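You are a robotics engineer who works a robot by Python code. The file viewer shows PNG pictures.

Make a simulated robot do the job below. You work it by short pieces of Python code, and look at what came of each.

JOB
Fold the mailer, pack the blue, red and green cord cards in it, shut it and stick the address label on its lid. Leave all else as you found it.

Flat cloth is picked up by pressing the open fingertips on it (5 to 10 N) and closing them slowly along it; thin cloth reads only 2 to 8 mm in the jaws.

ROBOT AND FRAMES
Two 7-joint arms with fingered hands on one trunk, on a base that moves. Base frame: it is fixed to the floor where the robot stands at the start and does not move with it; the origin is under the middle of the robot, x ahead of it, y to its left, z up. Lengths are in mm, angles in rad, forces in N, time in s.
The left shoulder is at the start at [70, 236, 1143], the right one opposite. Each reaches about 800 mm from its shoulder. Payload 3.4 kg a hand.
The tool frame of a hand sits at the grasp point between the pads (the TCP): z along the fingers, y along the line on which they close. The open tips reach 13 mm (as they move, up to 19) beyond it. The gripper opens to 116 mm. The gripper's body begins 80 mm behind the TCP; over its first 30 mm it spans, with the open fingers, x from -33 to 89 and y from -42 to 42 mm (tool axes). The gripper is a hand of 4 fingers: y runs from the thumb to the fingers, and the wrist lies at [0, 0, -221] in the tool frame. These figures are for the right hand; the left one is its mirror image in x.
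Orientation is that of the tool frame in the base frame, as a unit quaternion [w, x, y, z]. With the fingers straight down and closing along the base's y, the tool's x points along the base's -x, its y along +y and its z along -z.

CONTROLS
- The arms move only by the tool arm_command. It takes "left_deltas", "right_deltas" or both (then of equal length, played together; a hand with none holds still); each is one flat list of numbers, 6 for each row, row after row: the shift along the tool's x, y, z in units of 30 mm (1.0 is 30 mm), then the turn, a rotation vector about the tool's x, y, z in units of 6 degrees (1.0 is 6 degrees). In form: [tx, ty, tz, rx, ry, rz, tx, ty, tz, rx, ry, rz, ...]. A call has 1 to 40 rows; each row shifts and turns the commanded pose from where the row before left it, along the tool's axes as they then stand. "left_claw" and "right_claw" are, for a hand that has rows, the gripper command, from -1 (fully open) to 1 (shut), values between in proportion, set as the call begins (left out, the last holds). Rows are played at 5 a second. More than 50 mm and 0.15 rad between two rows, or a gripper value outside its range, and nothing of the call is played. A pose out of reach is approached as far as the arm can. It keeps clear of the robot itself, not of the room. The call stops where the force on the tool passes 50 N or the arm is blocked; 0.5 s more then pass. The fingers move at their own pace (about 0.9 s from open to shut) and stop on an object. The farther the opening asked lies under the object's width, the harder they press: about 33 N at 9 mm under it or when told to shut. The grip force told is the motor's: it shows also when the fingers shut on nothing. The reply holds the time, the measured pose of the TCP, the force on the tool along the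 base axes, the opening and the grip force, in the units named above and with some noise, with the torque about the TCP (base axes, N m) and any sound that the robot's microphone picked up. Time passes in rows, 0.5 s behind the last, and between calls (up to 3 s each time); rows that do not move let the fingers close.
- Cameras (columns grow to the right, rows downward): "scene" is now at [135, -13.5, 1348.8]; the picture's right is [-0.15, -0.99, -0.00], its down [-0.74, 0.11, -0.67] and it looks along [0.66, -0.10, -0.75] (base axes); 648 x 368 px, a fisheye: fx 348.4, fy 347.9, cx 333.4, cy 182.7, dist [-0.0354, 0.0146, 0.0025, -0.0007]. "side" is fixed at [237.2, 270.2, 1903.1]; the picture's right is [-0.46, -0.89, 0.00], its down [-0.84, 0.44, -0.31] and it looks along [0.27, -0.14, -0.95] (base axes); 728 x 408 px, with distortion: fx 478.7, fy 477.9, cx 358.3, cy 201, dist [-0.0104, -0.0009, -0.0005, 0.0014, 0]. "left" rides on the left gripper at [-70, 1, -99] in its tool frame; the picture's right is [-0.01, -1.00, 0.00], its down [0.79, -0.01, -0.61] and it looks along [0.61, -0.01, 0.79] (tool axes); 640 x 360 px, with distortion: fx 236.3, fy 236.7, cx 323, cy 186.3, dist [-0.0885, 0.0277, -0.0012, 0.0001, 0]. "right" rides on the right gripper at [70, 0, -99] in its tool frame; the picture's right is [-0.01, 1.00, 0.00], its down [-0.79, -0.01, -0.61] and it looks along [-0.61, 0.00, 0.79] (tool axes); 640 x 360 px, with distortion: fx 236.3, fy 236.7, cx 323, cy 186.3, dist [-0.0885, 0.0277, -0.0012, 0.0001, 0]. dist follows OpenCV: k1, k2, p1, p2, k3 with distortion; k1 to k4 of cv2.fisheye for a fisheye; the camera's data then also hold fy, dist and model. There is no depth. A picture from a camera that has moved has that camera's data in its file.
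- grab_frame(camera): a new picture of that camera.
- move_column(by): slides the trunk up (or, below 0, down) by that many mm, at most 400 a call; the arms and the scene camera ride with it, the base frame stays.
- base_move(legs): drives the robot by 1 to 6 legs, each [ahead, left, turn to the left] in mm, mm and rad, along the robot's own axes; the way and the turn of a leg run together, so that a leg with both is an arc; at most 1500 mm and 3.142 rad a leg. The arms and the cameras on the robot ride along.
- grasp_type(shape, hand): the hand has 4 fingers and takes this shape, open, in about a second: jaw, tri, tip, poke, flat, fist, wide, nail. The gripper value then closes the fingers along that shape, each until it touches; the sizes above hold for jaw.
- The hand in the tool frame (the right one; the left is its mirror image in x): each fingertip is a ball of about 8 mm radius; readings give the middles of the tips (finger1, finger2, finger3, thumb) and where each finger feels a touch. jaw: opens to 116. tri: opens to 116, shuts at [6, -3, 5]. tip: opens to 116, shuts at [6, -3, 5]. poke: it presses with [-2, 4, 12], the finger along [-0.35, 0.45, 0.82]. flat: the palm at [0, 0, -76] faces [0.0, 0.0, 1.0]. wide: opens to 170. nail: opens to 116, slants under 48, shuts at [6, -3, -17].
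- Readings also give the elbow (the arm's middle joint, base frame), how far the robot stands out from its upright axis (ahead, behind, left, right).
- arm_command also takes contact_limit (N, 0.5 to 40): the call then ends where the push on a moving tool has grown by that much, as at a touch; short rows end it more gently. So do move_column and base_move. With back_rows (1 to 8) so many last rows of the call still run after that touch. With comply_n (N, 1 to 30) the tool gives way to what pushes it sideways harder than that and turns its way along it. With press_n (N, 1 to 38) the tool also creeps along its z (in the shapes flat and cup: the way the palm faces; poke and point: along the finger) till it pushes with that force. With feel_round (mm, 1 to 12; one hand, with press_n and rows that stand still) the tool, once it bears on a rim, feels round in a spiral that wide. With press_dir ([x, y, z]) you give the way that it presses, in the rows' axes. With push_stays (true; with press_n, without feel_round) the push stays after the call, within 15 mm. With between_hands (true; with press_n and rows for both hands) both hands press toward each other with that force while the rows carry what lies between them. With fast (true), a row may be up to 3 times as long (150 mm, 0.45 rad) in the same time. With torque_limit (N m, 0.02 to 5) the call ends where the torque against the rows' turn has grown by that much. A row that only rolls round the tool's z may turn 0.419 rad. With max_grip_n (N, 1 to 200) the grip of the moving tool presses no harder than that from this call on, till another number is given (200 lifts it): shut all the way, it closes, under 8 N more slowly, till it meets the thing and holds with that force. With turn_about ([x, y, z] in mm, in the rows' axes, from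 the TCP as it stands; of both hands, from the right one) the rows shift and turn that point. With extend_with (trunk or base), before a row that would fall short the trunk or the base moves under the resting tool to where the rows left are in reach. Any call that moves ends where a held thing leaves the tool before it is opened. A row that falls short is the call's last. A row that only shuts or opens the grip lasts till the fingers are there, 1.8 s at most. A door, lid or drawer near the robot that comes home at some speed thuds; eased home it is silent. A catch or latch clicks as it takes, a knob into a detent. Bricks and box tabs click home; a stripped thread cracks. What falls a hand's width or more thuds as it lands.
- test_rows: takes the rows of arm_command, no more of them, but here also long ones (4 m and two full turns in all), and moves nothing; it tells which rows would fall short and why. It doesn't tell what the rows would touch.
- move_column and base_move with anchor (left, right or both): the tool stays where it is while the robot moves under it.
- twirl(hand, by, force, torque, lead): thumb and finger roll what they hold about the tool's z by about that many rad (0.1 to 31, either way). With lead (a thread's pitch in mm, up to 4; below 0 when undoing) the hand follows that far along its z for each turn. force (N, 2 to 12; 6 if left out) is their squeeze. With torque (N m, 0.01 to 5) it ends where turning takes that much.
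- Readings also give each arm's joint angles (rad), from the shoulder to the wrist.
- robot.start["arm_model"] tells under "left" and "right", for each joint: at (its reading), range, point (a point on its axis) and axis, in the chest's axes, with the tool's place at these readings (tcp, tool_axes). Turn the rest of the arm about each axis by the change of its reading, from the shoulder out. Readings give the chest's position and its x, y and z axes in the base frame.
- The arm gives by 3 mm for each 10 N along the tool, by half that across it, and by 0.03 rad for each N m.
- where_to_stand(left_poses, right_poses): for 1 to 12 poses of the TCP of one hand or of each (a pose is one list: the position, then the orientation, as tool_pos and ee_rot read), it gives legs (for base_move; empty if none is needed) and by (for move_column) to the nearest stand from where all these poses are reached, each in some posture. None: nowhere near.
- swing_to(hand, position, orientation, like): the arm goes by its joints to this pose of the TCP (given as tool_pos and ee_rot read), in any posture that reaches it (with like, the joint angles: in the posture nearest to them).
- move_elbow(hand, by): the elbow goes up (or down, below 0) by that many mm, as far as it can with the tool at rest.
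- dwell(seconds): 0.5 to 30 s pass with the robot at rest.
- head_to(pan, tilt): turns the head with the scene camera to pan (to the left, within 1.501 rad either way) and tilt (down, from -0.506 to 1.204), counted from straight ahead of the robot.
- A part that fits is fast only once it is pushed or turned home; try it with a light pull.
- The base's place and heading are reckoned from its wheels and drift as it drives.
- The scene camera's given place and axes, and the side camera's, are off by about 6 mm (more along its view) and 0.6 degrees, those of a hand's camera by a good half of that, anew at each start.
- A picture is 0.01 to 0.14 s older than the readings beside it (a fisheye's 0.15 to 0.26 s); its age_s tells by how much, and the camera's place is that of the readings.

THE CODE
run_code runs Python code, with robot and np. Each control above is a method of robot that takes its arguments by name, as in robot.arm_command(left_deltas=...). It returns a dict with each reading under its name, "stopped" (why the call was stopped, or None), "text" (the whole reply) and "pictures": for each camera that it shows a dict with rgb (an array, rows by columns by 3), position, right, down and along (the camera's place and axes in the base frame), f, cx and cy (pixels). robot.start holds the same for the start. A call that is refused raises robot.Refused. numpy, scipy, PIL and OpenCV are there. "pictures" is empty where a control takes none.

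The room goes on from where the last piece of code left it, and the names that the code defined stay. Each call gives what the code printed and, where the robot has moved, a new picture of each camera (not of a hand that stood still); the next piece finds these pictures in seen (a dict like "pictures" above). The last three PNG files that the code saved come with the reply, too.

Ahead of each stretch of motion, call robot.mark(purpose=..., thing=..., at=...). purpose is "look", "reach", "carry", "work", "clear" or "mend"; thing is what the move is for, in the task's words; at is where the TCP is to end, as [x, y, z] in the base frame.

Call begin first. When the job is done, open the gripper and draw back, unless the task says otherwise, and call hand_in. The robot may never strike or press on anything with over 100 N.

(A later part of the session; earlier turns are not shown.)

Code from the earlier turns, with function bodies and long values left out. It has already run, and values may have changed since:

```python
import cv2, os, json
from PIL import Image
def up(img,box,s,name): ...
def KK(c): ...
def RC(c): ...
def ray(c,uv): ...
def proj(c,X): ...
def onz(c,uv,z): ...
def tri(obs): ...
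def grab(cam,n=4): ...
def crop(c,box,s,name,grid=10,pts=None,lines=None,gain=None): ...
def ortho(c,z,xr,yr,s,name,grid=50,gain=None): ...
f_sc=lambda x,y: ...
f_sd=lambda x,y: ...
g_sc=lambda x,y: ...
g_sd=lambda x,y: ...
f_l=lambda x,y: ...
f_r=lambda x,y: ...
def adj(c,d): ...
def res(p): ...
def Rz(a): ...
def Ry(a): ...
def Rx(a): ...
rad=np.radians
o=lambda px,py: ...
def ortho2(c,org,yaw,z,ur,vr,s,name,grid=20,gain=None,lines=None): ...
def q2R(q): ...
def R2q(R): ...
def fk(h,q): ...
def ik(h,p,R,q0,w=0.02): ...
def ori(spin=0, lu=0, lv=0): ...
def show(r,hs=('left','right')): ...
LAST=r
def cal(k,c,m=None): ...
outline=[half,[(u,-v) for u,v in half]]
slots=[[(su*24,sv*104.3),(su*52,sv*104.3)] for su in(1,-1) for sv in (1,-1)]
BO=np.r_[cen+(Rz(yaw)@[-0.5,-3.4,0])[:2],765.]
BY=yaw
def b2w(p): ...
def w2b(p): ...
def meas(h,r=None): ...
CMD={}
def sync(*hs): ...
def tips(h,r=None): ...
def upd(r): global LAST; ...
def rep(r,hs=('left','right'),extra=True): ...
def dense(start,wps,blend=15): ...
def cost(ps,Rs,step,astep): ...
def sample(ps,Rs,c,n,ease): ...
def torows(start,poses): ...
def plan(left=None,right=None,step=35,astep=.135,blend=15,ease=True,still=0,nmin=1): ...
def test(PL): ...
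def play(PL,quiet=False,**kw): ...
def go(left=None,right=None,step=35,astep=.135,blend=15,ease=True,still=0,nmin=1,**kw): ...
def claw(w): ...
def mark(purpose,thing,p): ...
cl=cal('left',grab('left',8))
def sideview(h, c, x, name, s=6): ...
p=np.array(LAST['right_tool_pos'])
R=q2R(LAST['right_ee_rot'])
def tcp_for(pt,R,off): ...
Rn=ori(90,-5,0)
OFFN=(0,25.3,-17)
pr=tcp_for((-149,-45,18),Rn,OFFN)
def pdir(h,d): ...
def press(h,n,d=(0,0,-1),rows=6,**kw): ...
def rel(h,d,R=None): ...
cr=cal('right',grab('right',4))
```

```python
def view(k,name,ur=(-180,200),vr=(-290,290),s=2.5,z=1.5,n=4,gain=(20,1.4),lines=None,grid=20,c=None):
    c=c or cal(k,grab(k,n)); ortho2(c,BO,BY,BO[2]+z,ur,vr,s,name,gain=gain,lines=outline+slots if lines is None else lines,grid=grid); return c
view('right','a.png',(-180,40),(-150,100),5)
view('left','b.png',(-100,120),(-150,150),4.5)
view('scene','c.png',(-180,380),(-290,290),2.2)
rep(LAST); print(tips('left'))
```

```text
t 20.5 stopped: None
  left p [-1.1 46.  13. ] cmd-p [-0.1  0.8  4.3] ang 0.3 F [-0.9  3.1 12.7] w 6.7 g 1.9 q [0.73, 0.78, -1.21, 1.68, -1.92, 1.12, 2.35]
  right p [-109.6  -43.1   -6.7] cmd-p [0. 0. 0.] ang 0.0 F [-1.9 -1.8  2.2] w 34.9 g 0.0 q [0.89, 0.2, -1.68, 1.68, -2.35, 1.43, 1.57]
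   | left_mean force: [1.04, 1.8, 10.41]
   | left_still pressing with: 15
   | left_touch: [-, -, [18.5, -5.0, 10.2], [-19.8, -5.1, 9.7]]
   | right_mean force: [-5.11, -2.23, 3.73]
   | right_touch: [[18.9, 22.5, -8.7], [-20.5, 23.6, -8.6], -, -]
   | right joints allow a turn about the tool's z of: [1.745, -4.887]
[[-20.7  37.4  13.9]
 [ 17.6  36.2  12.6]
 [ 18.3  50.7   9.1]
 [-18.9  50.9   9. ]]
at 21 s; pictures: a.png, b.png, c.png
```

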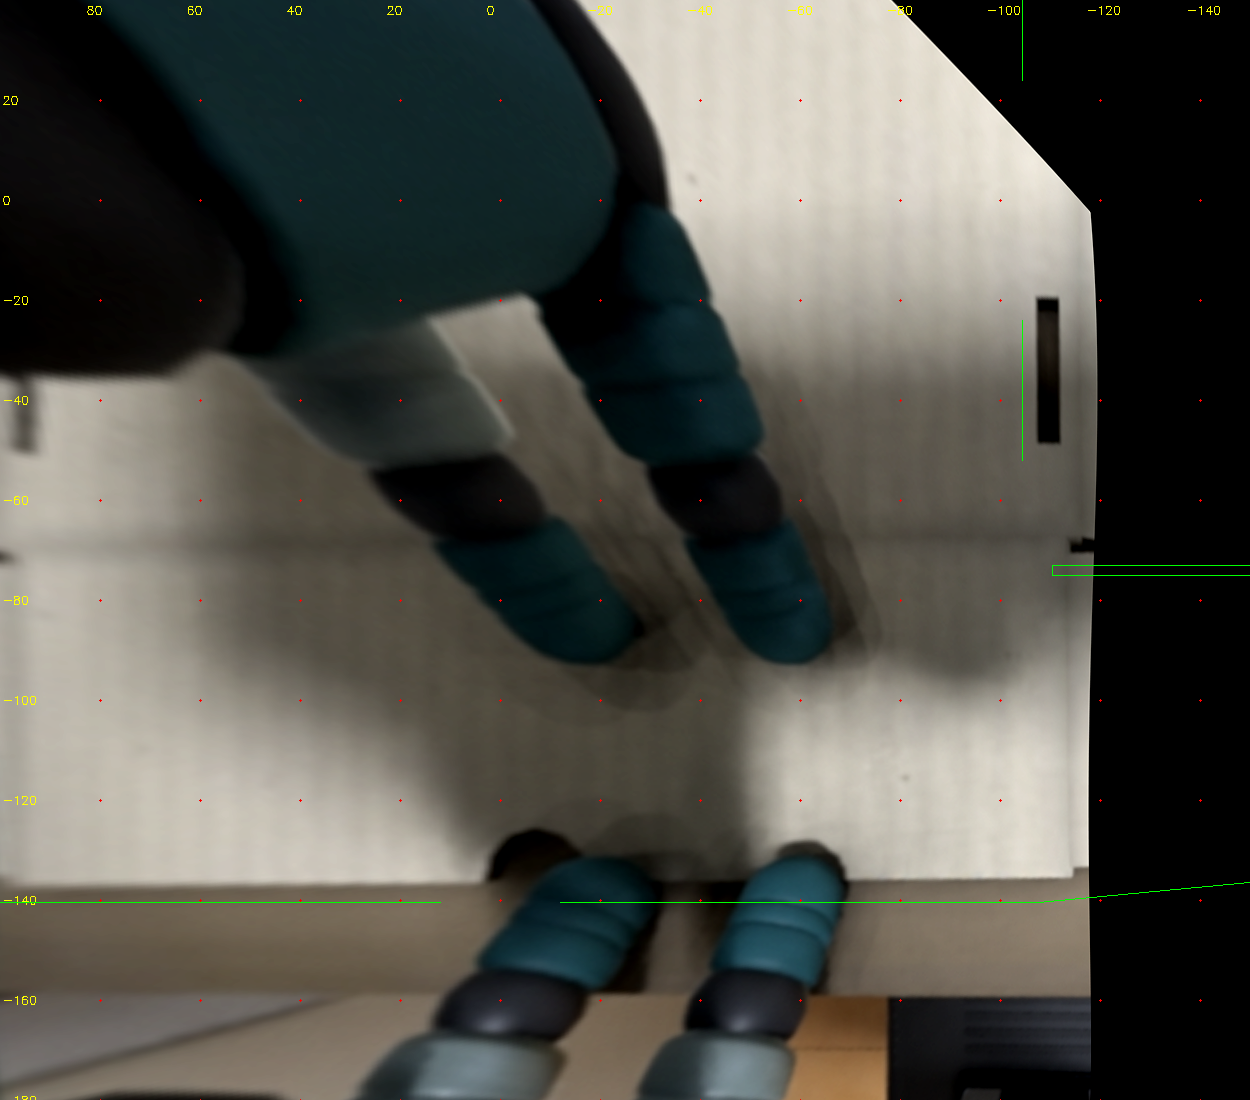

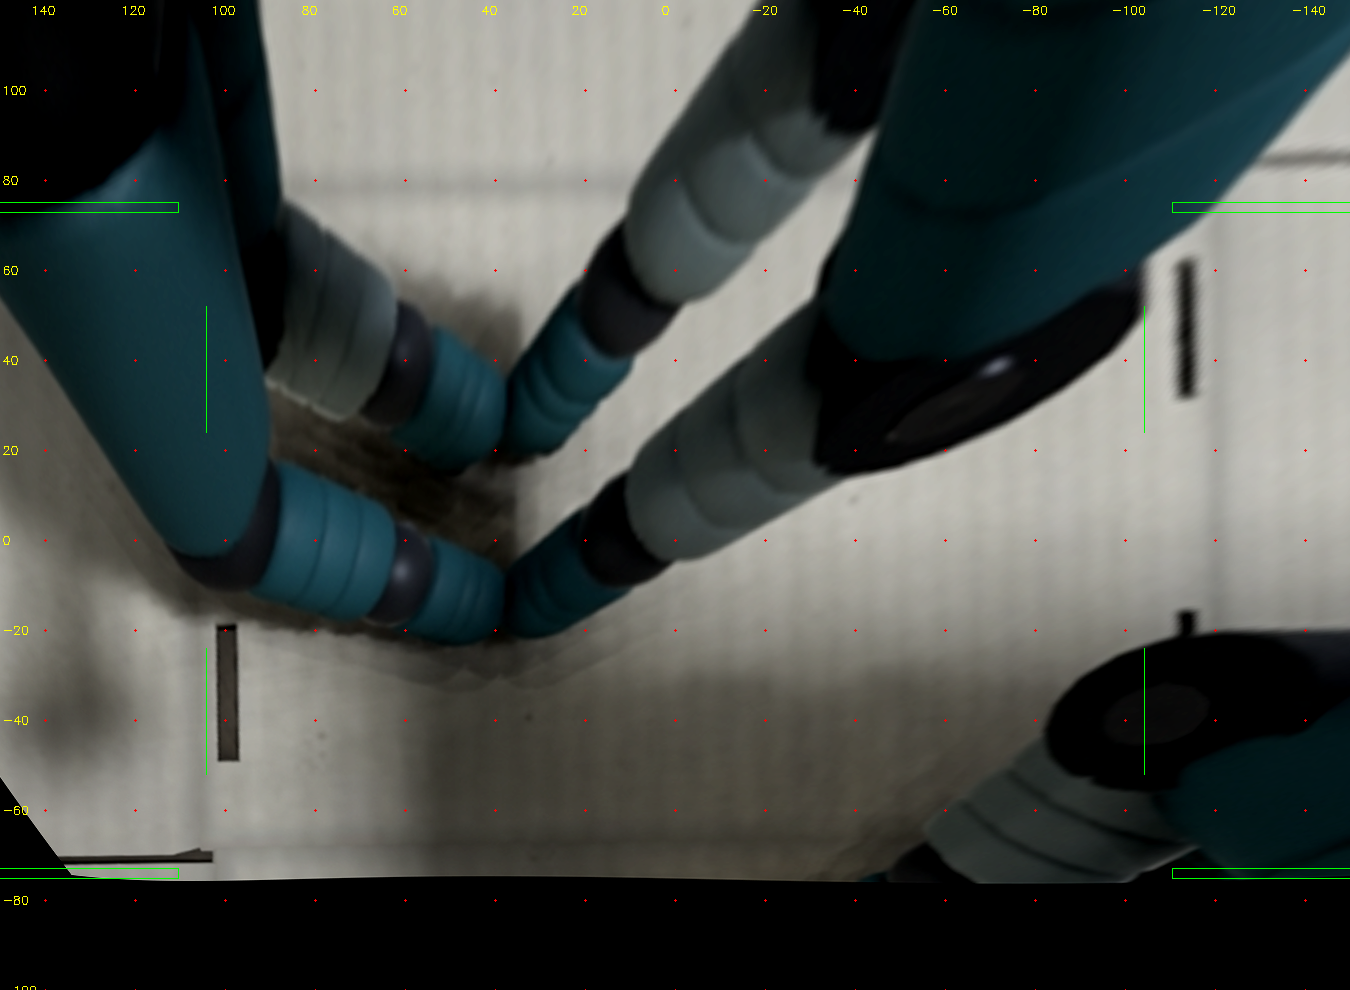

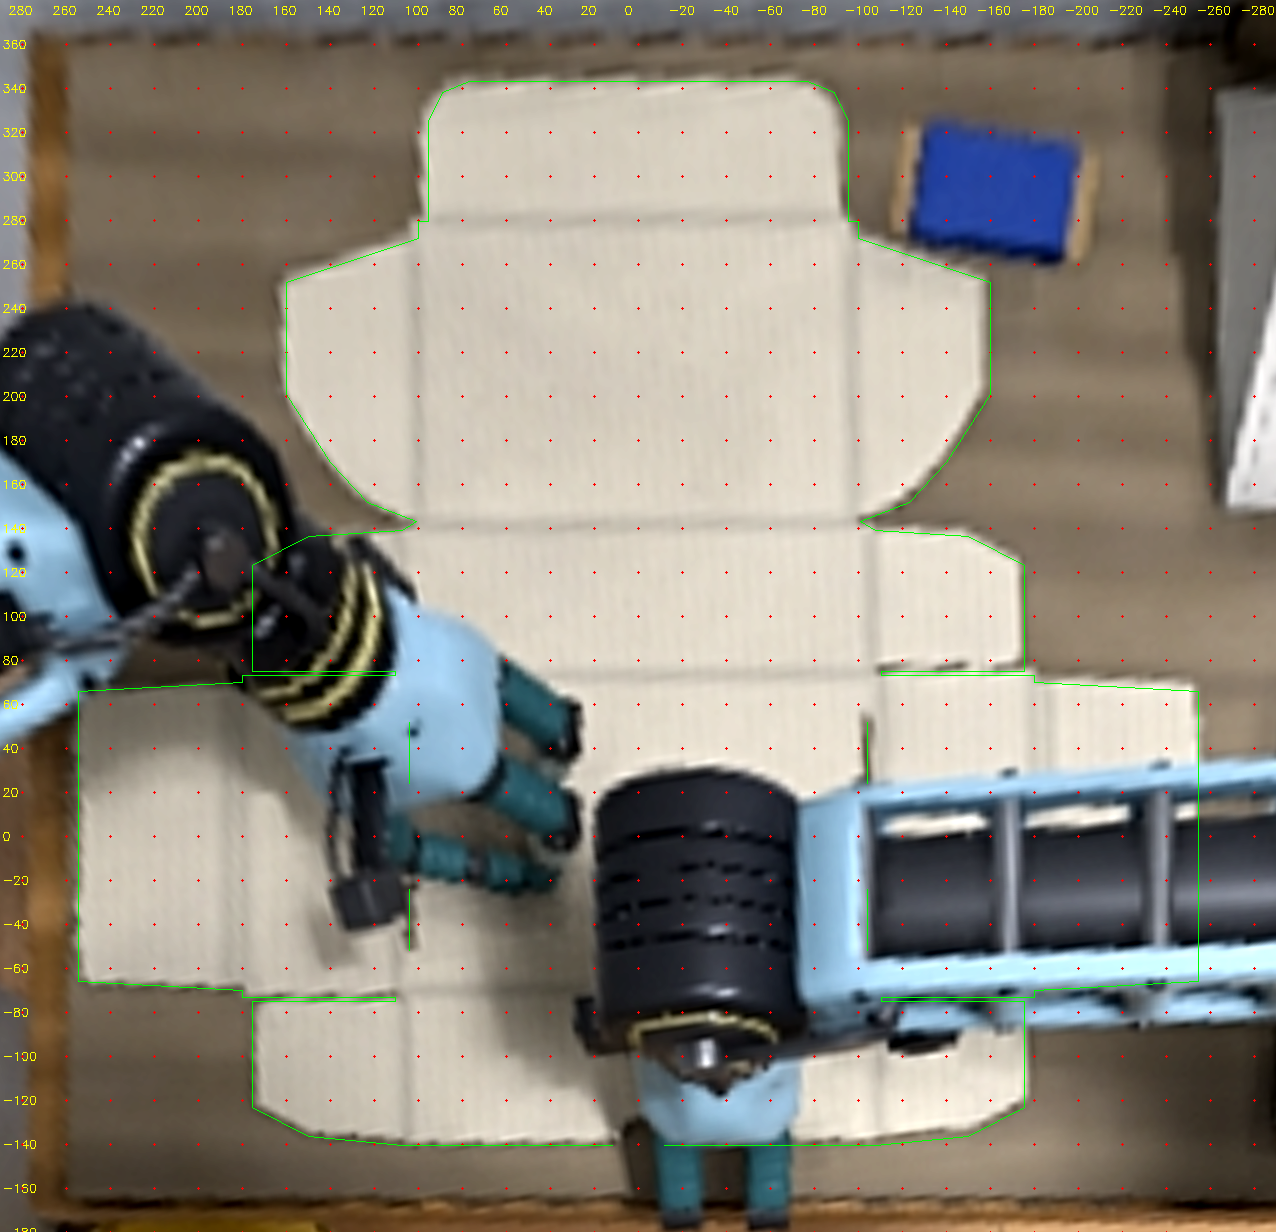

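```python
def reframe(du,dv,dyaw=0,dz=0):
    global BO,BY
    W={h:(b2w(CMD[h][0]),Rz(BY)@CMD[h][1]) for h in CMD}
    BO=b2w((du,dv,dz)); BY=BY+rad(dyaw)
    for h in W: CMD[h]=(w2b(W[h][0]),Rz(BY).T@W[h][1])
reframe(4,-4,0.8)
r=play({'right':[rel('right',d) for d in [(0.5,0,2),(0.8,0,4),(1.2,0,7),(1.8,0,10),(2.4,0,13),(3,0,16),(3,0,16),(3,0,16),(3,0,16)]]})
print(tips('right'))
cr=cal('right',grab('right',4)); crop(cr,(160,0,460,300),4,'c.png',gain=(0,1.3));
```

```text
t 23.2 stopped: None
  right p [-110.4  -38.4    7.5] cmd-p [-0.8  0.9  1.8] ang 0.2 F [0.7 0.2 0.4] w 35.2 g 0.1 q [0.92, 0.2, -1.66, 1.7, -2.33, 1.46, 1.57]
   | left_mean force: [-2.29, 3.16, 15.49]
   | left_still pressing with: 15
   | left_touch: [-, -, [19.8, -5.5, 10.8], [-20.0, -5.0, 11.4]]
   | right_mean force: [0.21, -0.06, 0.16]
   | right joints allow a turn about the tool's z of: [1.745, -4.887]
[[-137.6  -57.    22.3]
 [-136.4  -18.9   21.8]
 [ -86.6  -20.1   26.4]
 [ -86.9  -57.1   27.1]]
at 23 s; pictures: scene, right, side, c.png
```

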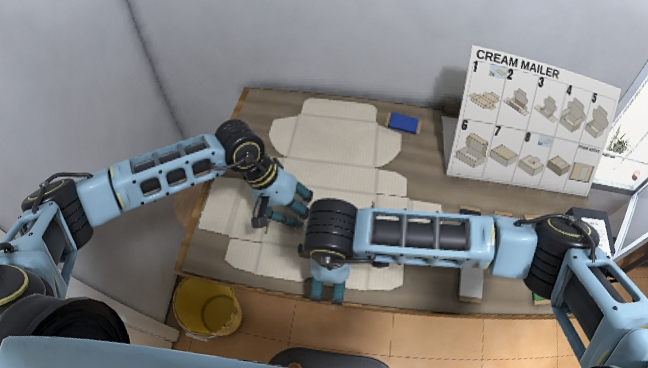

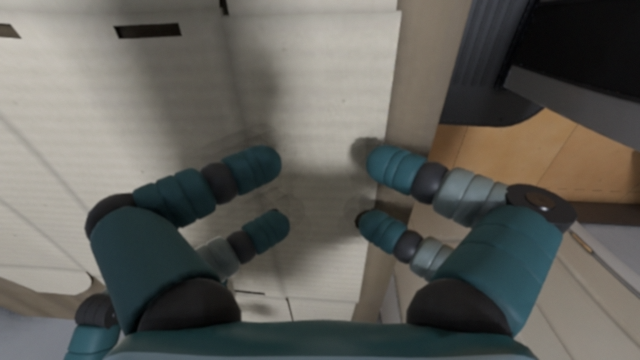

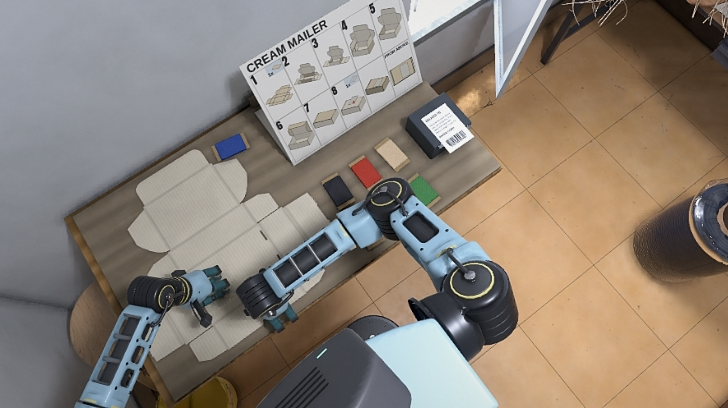

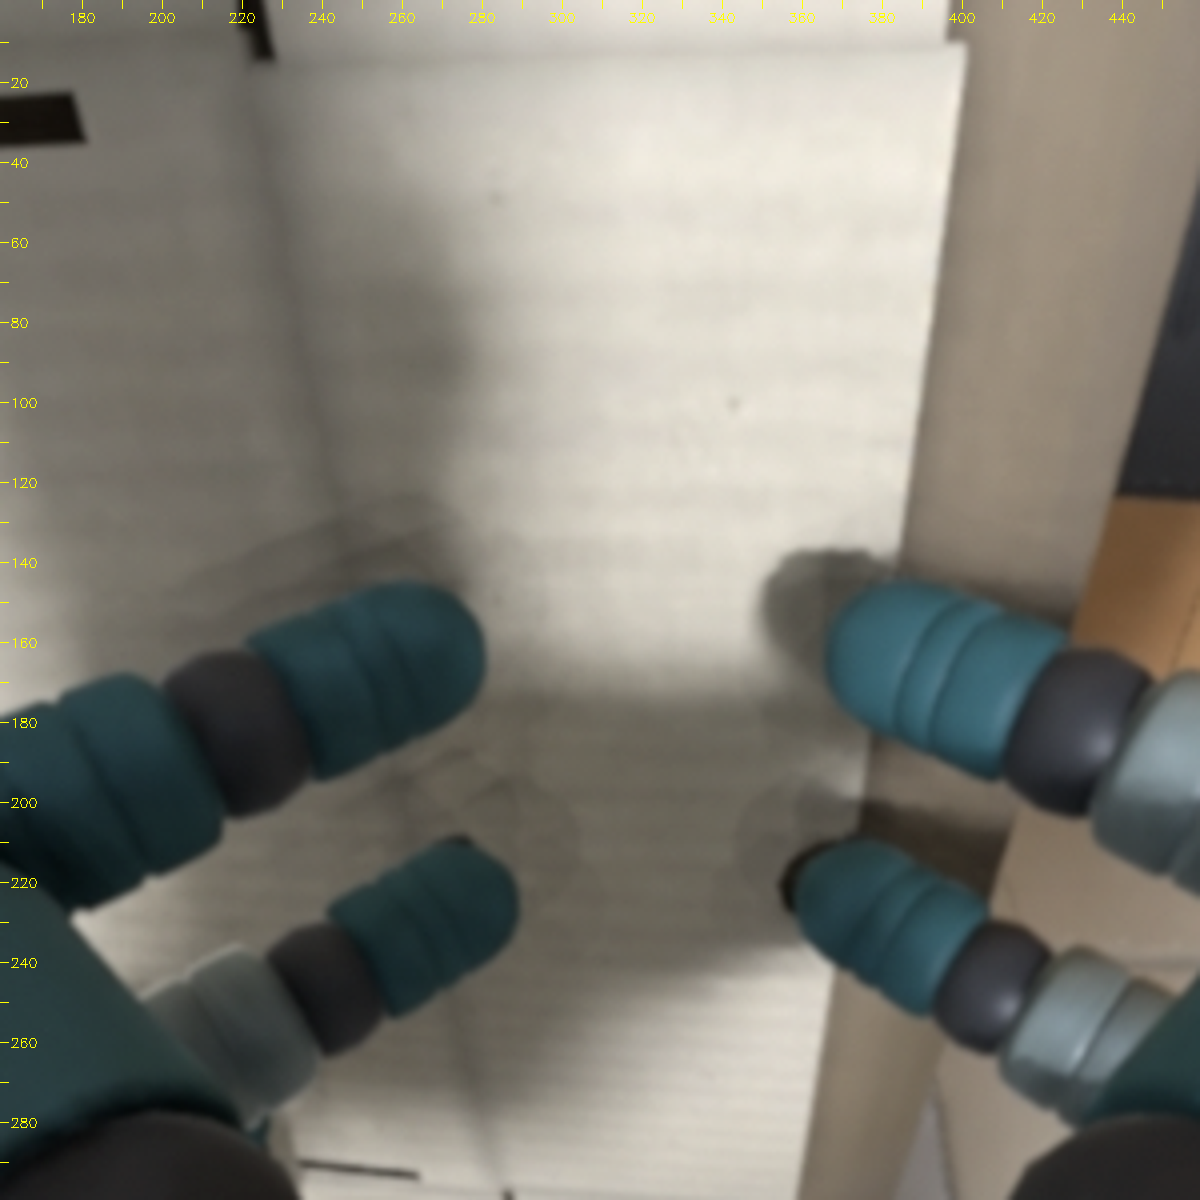

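```python
view('right','a.png',(-190,40),(-150,100),4)
sync('right'); sync('left')
print(LAST['left_elbow'],w2b(LAST['left_elbow']),w2b(LAST['right_elbow']),w2b(LAST['chest position']))
OFFN=(0,30,-17)
Rh=ori(90,-28,0); ph=tcp_for((-184,-5,-12.5),Rh,OFFN); print(ph)
PL=plan(left=[((5,48,35),ori(172,0,17)),((150,68,36),ori(100,0,0)),((160,70,24),ori(90))],right=[(tcp_for((-180,-20,25),ori(90,-15),OFFN),ori(90,-15)),(tcp_for((-190,-8,0),Rh,OFFN),Rh),(ph,Rh)],blend=8)
test(PL)
ch=w2b(LAST['chest position']); Rc=Rz(BY).T@np.array(LAST['chest axes']).T
print(Rc)
def ikb(h,p,R,q0=None):
    ch=w2b(LAST['chest position']); Rc=Rz(BY).T@np.array(LAST['chest axes']).T
    q,e,ea,el,mg=ik(h,Rc.T@(np.array(p,float)-ch),Rc.T@R,np.array(LAST[h+'_joint angles']) if q0 is None else q0)
    print(h,np.round(p),np.round(q,2).tolist(),'err',round(e,1),round(ea,1),'elbow',Rc@el+ch,'margin',round(mg,2)); return q
ikb('left',(160,70,15),ori(90)); ikb('left',(102,125,15),ori(90)); ikb('right',ph,Rh); ikb('right',(85,-5,175),ori(90,0,0));
```

```text
[285.1, 743.7, 1063.6] [-213.4  335.9  298.6] [-160.6 -336.   279.6] [-438.6  -67.5  447.4]
[-149.5   -5.   -13.4]
14 rows; every row is in reach
left fingertips at the last pose, as now bent (base frame): [[682.0, 558.0, 779.0], [688.0, 520.0, 778.0], [704.0, 523.0, 780.0], [698.0, 559.0, 782.0]]
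right fingertips at the last pose, as now bent (base frame): [[375.0, 394.0, 755.0], [369.0, 431.0, 755.0], [413.0, 438.0, 779.0], [419.0, 401.0, 779.0]]
[[ 1.  0.  0.]
 [-0.  1.  0.]
 [-0. -0.  1.]]
left [160  70  15] [1.18, 0.08, -1.55, 0.44, -1.74, 1.22, 0.4] err 0.0 0.0 elbow [-112.   155.6  344.5] margin 0.4
left [102 125  15] [1.16, 0.54, -1.59, 1.15, -1.81, 1.22, 0.68] err 0.0 0.0 elbow [-136.   279.8  347.3] margin 0.79
right [-150.   -5.  -13.] [1.12, -0.11, -2.17, 1.73, -2.57, 1.43, 2.21] err 0.0 0.0 elbow [-139.4 -253.6  317. ] margin 0.29
right [ 85  -5 175] [1.5, -0.16, -1.65, 0.83, -1.57, 1.47, 0.97] err 0.0 0.0 elbow [-109.8 -237.7  427.2] margin 0.24
at 23 s; pictures: scene, side, a.png
```

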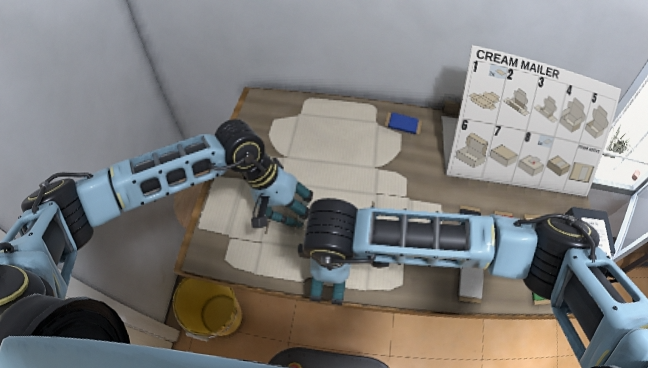

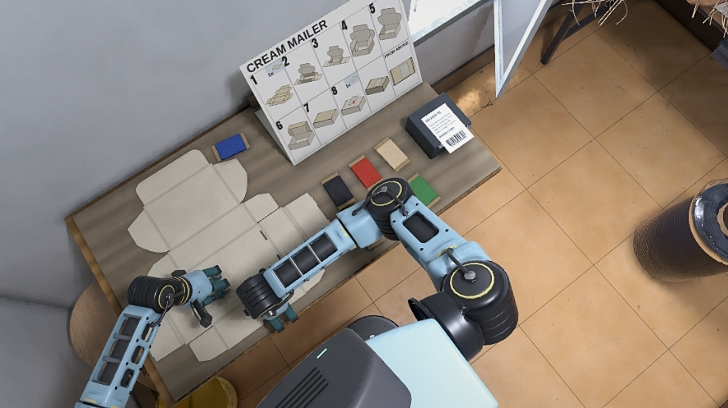

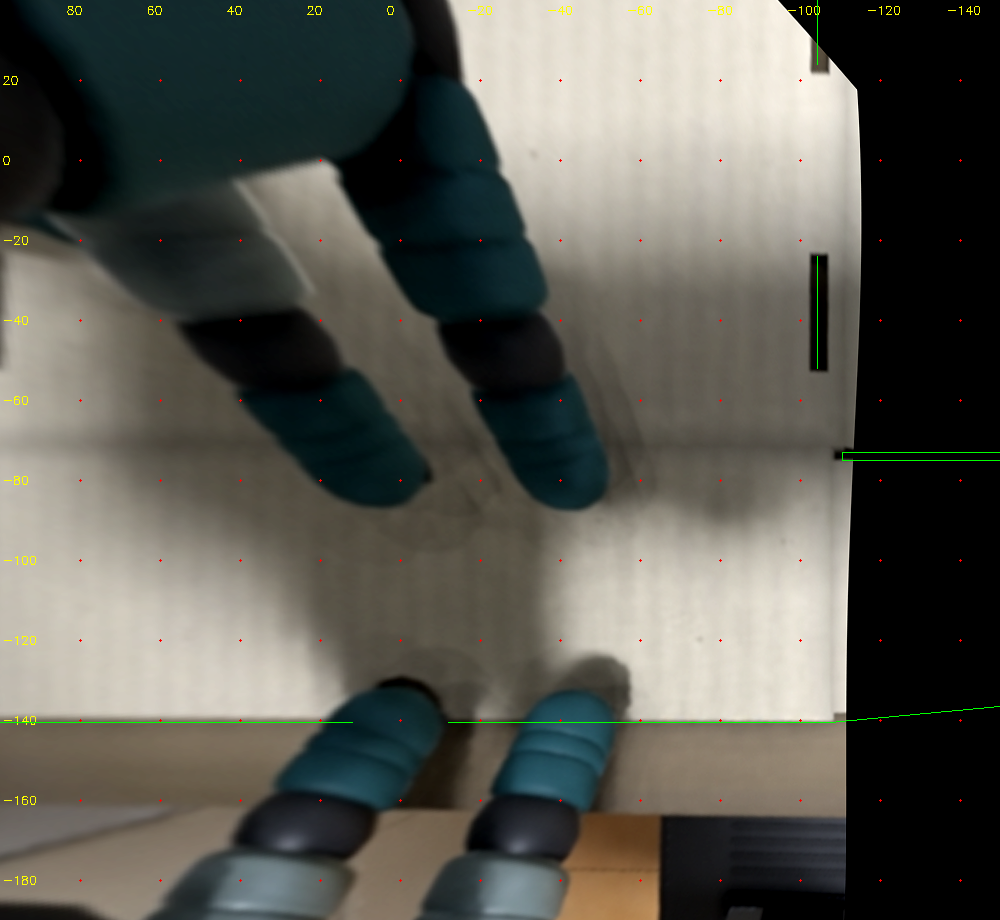

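```python
mark('reach','mailer back wall',(160,70,16))
r=go(left=[((0,50,30),ori(180,0,18)),((25,55,48),ori(163,0,11))],right=[(tcp_for((-172,-25,26),ori(90,-14),OFFN),ori(90,-14))],blend=6,quiet=True,right_claw=claw(44))
r=go(left=[((145,68,40),ori(98,0,0)),((160,70,22),ori(90))],right=[(tcp_for((-188,-9,6),Rh,OFFN),Rh),(ph,Rh)],blend=8,left_claw=-1)
print(tips('left'),tips('right'))
view('left','a.png',(20,300),(-150,150),4); view('right','b.png',(-220,0),(-150,100),4);
```

```text
t 27.6 stopped: None
  left p [160.3  69.4  15.8] cmd-p [-0.3  0.6  6.2] ang 0.3 F [-0.6 -0.2  0.7] w 115.8 g 0.1 q [1.14, 0.11, -1.4, 0.52, -1.9, 1.27, 0.44]
  right p [-149.    -3.6  -13.2] cmd-p [-0.5 -1.4 -0.2] ang 0.3 F [0.1 1.  0.2] w 43.1 g 0.1 q [0.98, -0.04, -2.06, 1.73, -2.71, 1.52, 2.08]
   | left joints allow a turn about the tool's z of: [3.316, -2.618]
   | right joints allow a turn about the tool's z of: [1.047, -2.094]
[[ 94.2  88.4  11.1]
 [ 94.3  50.   11.3]
 [226.7  51.4  11. ]
 [226.3  88.1  10.5]] [[-181.4  -22.2  -14.1]
 [-180.1   16.   -12.6]
 [-132.6   15.    13.5]
 [-132.1  -22.9   12.5]]
at 28 s; pictures: scene, right, left, side, a.png, b.png
```

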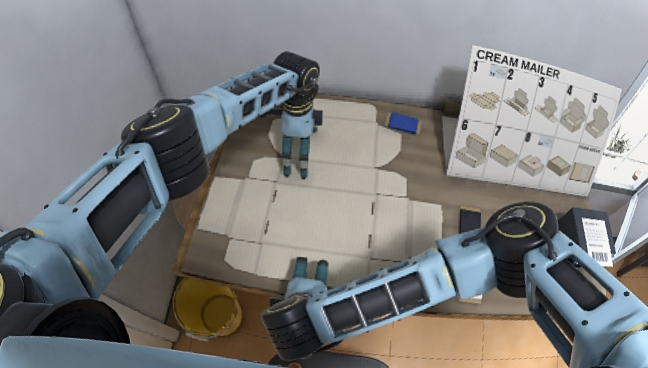

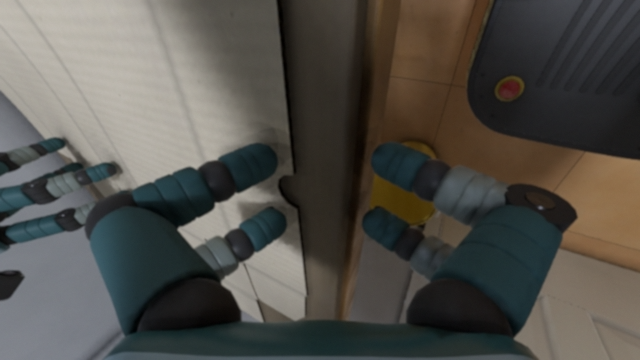

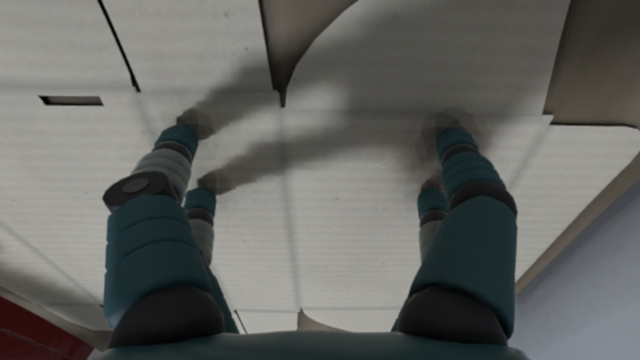

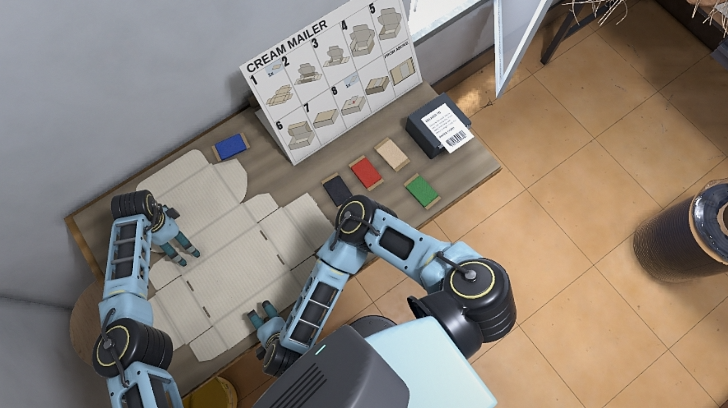

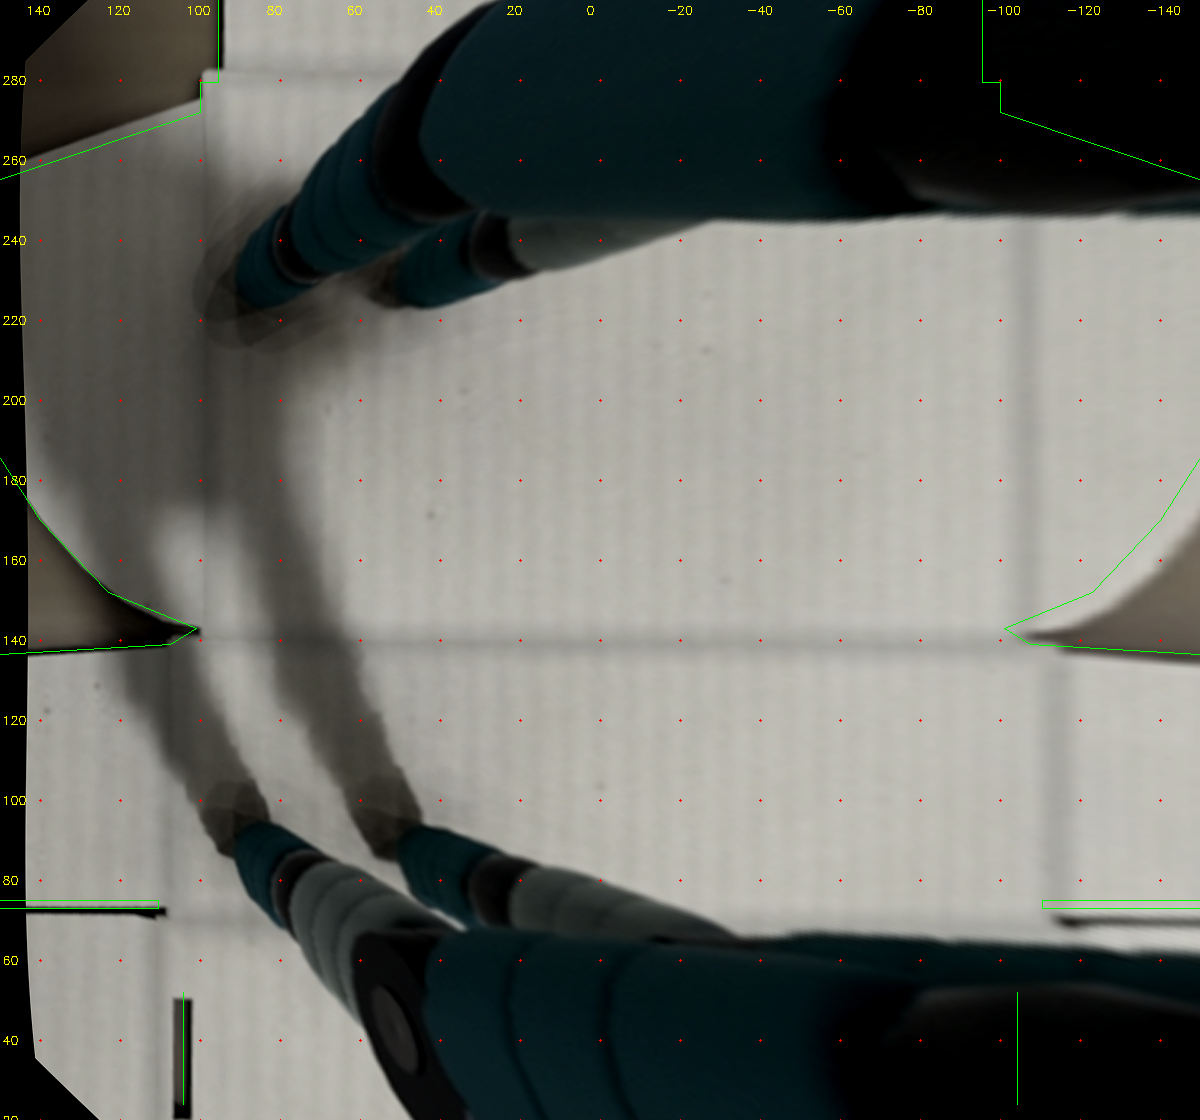

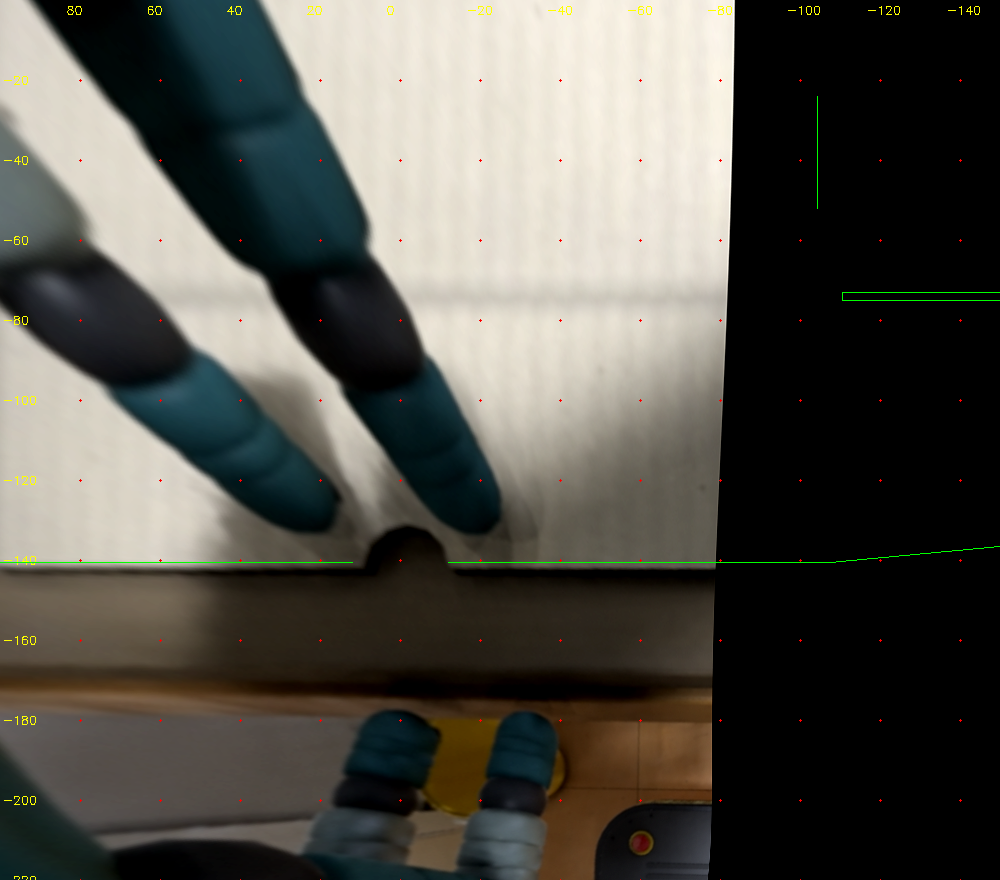

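```python
sync('left')
mark('carry','mailer',CMD['left'][0]+[-58,55,0])
r=press('left',8,rows=5); print(tips('left'))
PL=plan(left=[rel('left',(-57,55,0))],step=7,still=2)
r=play(PL,press_n=8,press_dir=pdir('left',(0,0,-1))); print(tips('left'))
rep(r,('right',),False)
reframe(-57,55)
view('left','a.png',(20,300),(-150,150),4); view('right','b.png',(-180,40),(-150,100),4); view('scene','c.png',(-180,380),(-290,290),2.2);
```

```text
t 28.9 stopped: None
  left p [160.   68.9  10.5] cmd-p [0.3 0.5 5.3] ang 0.1 F [-0.7  0.9  9. ] w 115.7 g 0.0 q [1.14, 0.08, -1.39, 0.45, -1.89, 1.25, 0.4]
   | left_mean force: [-0.1, 0.51, 5.04]
   | left_touch: [[-18.5, 66.1, 11.6], [19.2, 66.1, 10.7], [18.7, -66.3, 11.5], [-18.1, -66.8, 11.1]]
   | right_mean force: [-0.01, -0.03, -0.07]
   | left joints allow a turn about the tool's z of: [3.316, -2.618]
[[ 93.9  87.9   5.7]
 [ 93.6  49.4   6.4]
 [225.3  49.7   6.1]
 [227.6  86.7   5. ]]
t 32.4 stopped: None
  left p [104.1 122.3  11.8] cmd-p [-1.1  1.6 -1.3] ang 0.2 F [ 2.  -4.   9.9] w 115.8 g 0.0 q [1.06, 0.53, -1.42, 1.15, -1.94, 1.29, 0.66]
   | left_mean force: [2.99, -1.83, 8.77]
   | left_touch: [[-18.6, 66.4, 11.1], [18.7, 66.7, 10.7], [19.4, -65.7, 11.3], [-18.9, -65.5, 11.1]]
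   | right_mean force: [0.21, 0.28, 0.21]
   | left joints allow a turn about the tool's z of: [3.665, -2.443]
[[ 38.  141.3   6.8]
 [ 37.7 103.4   6.6]
 [169.7 103.1   7. ]
 [169.5 141.3   6.4]]
t 32.4 stopped: None
  right p [-149.3   -3.9  -13. ] cmd-p [-0.3 -1.1 -0.4] ang 0.3 F [-0.4 -0.  -0.7] w 43.1 g 0.1 q [0.98, -0.04, -2.06, 1.73, -2.7, 1.51, 2.08]
at 32 s; pictures: scene, left, side, a.png, b.png, c.png
```

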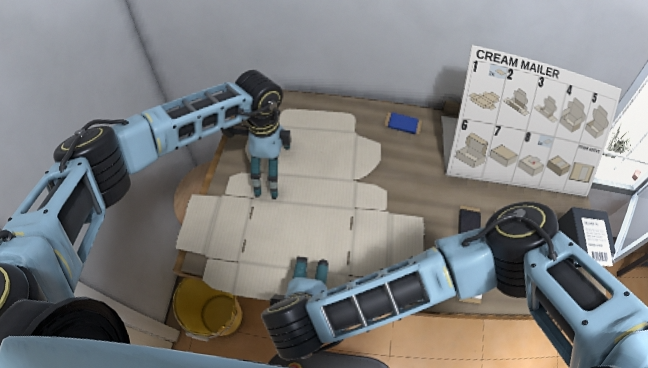

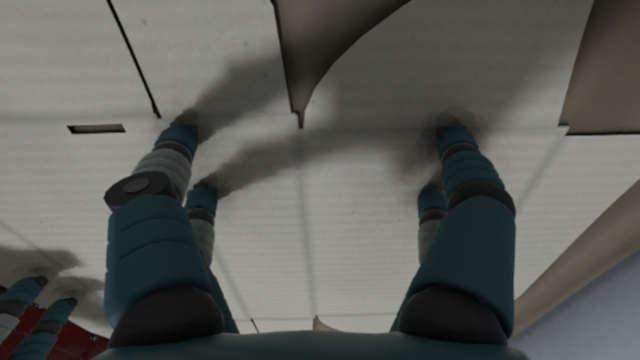

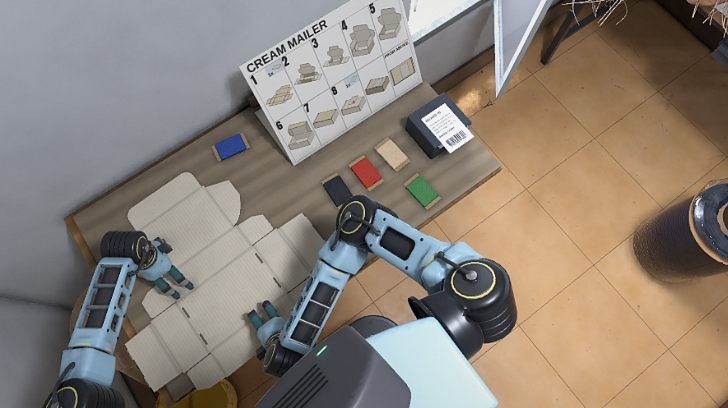

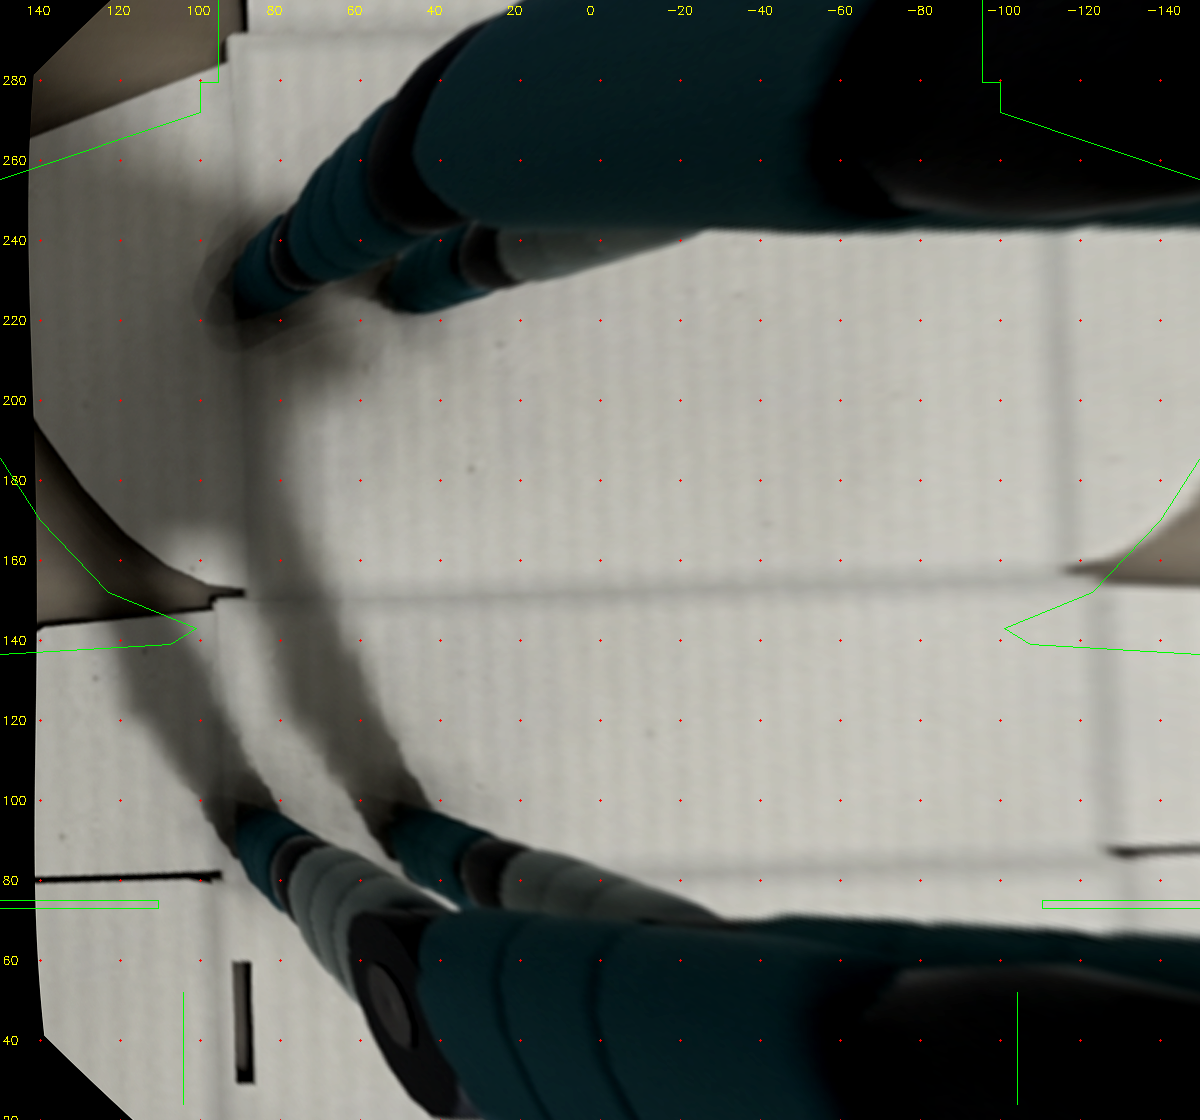

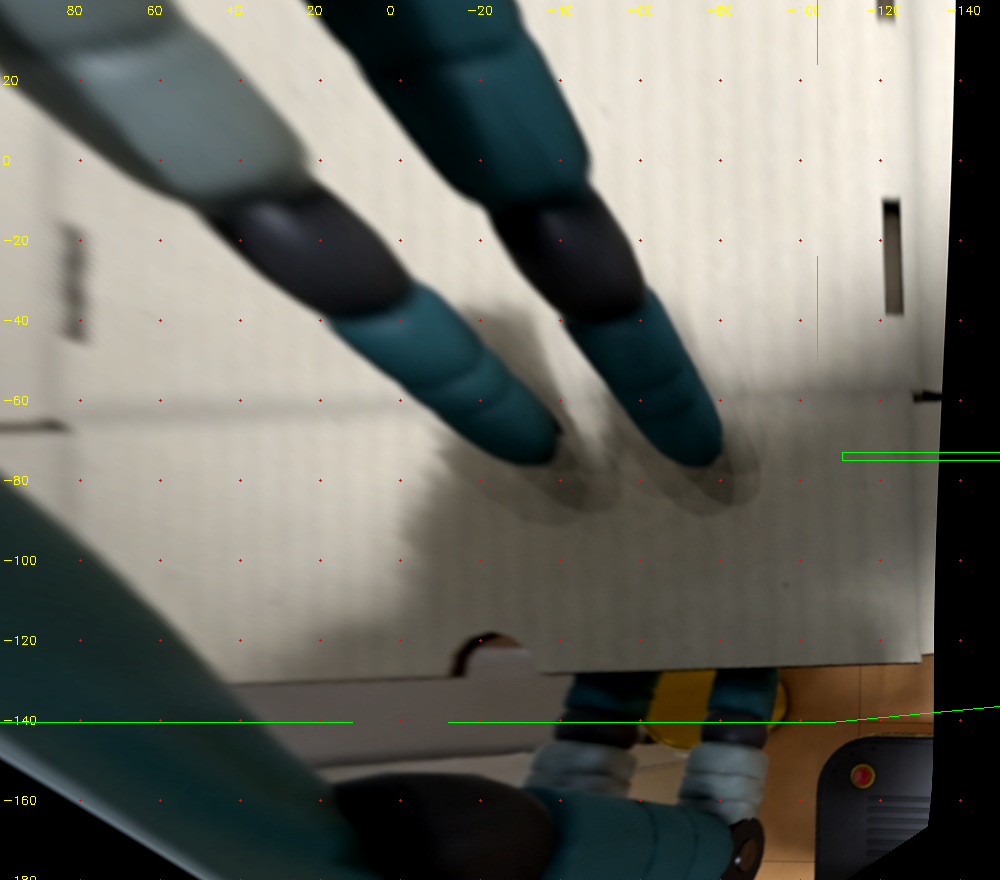

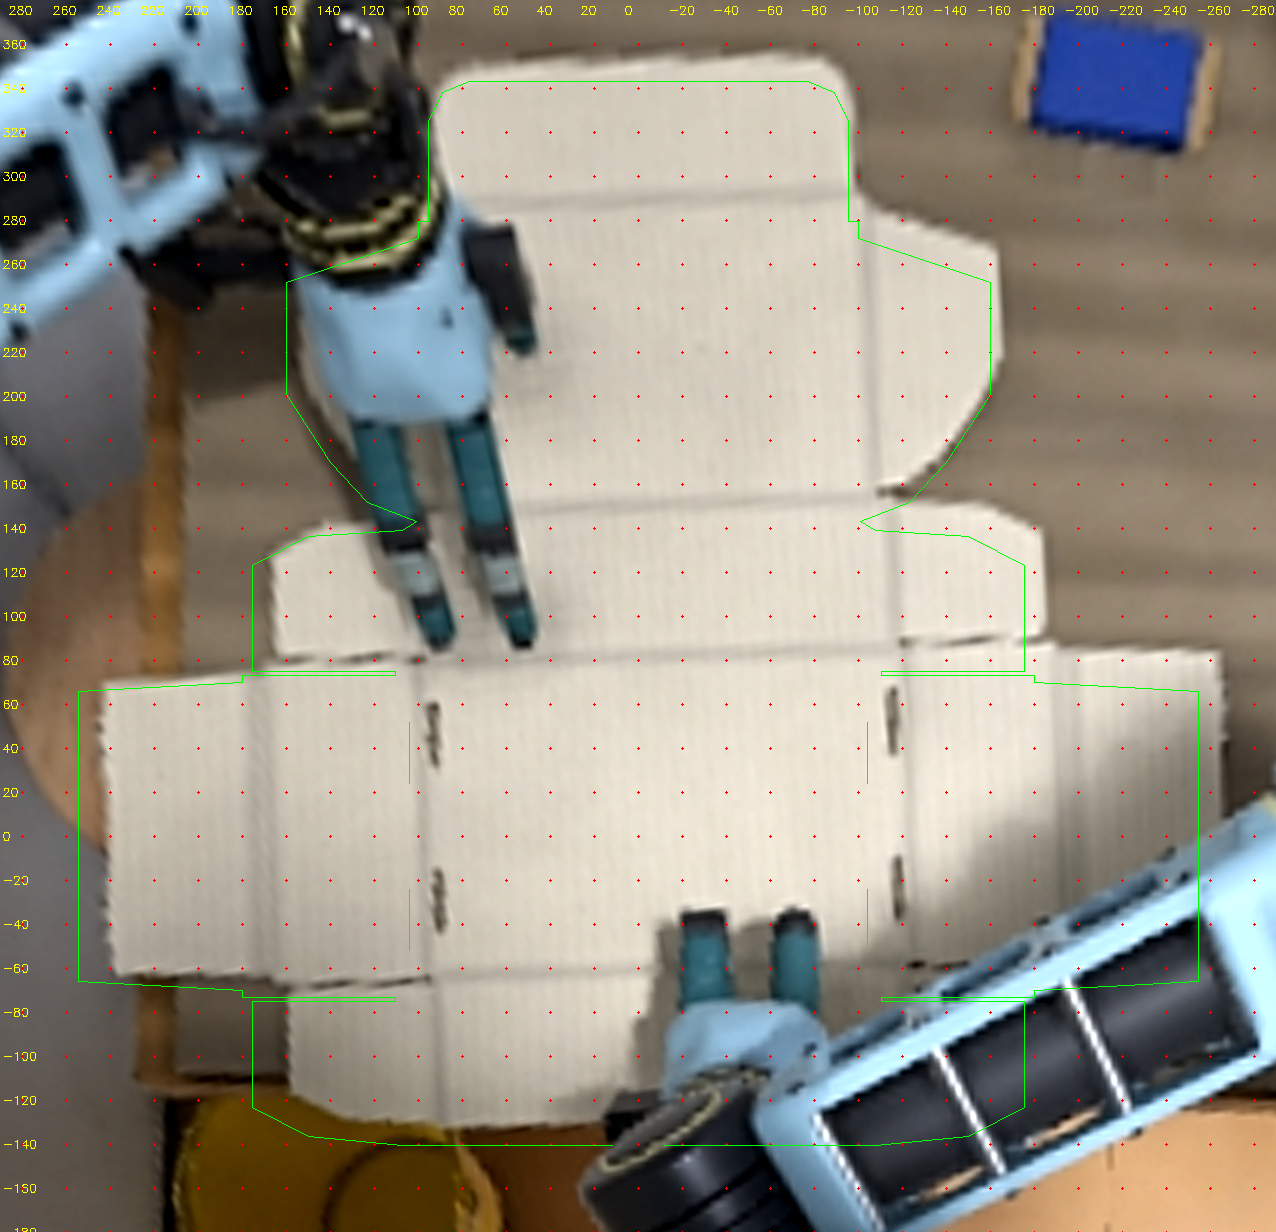

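```python
reframe(12.5,-15,1.7,-1)
sync('left','right'); print(tips('left'),tips('right'))
mark('work','mailer back wall',(-60,-50,110))
r=press('left',16,rows=5,push_stays=True)
def arc1(phi,r_=196,v=-50):
    a=rad(phi); c=np.array([71.5-r_*np.cos(a)-9*np.sin(a),v,1+r_*np.sin(a)-9*np.cos(a)])
    R=ori(90,-28+28*min(phi,100)/100,0); return (tcp_for(c,R,OFFN),R)
wp=[arc1(-1,204,-43),arc1(2,204,-43),arc1(4.5,201,-44),arc1(7,197,-46)]+[arc1(a) for a in range(10,36,5)]
PL=plan(right=wp,step=9,blend=2,still=4); print(np.array([p for p,R in PL['right']][:5]))
r=play(PL); print(tips('right'))
```

```text
[[ 85.4  98.8   7.8]
 [ 84.   60.9   7.6]
 [216.   56.8   8. ]
 [216.9  94.9   7.4]] [[-138.9  -58.4  -12.9]
 [-136.5  -20.2  -11.4]
 [ -89.1  -22.6   14.7]
 [ -89.6  -60.5   13.7]]
t 34.0 stopped: None
  left p [150.6  77.9  12.1] cmd-p [ 0.4 -0.1  0.7] ang 0.1 F [ 2.6 -2.4 15.8] w 115.5 g 0.2 q [1.05, 0.53, -1.42, 1.14, -1.93, 1.28, 0.65]
   | left_mean force: [3.13, -2.08, 13.66]
   | left_still pressing with: 16
   | left_touch: [[-19.6, 65.7, 11.0], [19.0, 65.6, 11.5], [19.2, -66.1, 9.3], [-18.3, -66.0, 11.2]]
   | right_mean force: [-0.06, -0.25, 0.14]
   | left joints allow a turn about the tool's z of: [3.665, -2.443]
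[[-102.2  -41.8  -12.1]
 [ -98.   -43.    -8.1]
 [ -97.2  -43.3    0.5]
 [ -93.8  -44.6    8.4]
 [ -90.3  -46.9   16. ]]
t 39.0 stopped: None
  right p [-60.7 -52.   99.2] cmd-p [0.3 2.  0.1] ang 0.4 F [-1.4 -1.  -2.2] w 43.6 g 0.1 q [1.2, 0.11, -1.76, 1.92, -2.31, 1.57, 1.83]
   | left_mean force: [2.05, -1.35, 16.02]
   | left_still pressing with: 16
   | left_touch: [[-19.1, 65.6, 10.3], [19.7, 65.5, 9.7], [18.8, -65.6, 10.5], [-17.9, -66.2, 11.2]]
   | right_mean force: [-0.81, -0.31, -0.93]
   | right_touch: [[18.8, 21.5, -18.1], [-19.1, 21.7, -17.4], -, -]
   | right joints allow a turn about the tool's z of: [1.571, -5.061]
[[-92.8 -70.6 103.7]
 [-92.  -32.7 103.7]
 [-40.2 -33.2 122.8]
 [-39.8 -71.1 121.8]]
at 39 s; pictures: scene, right, side
```

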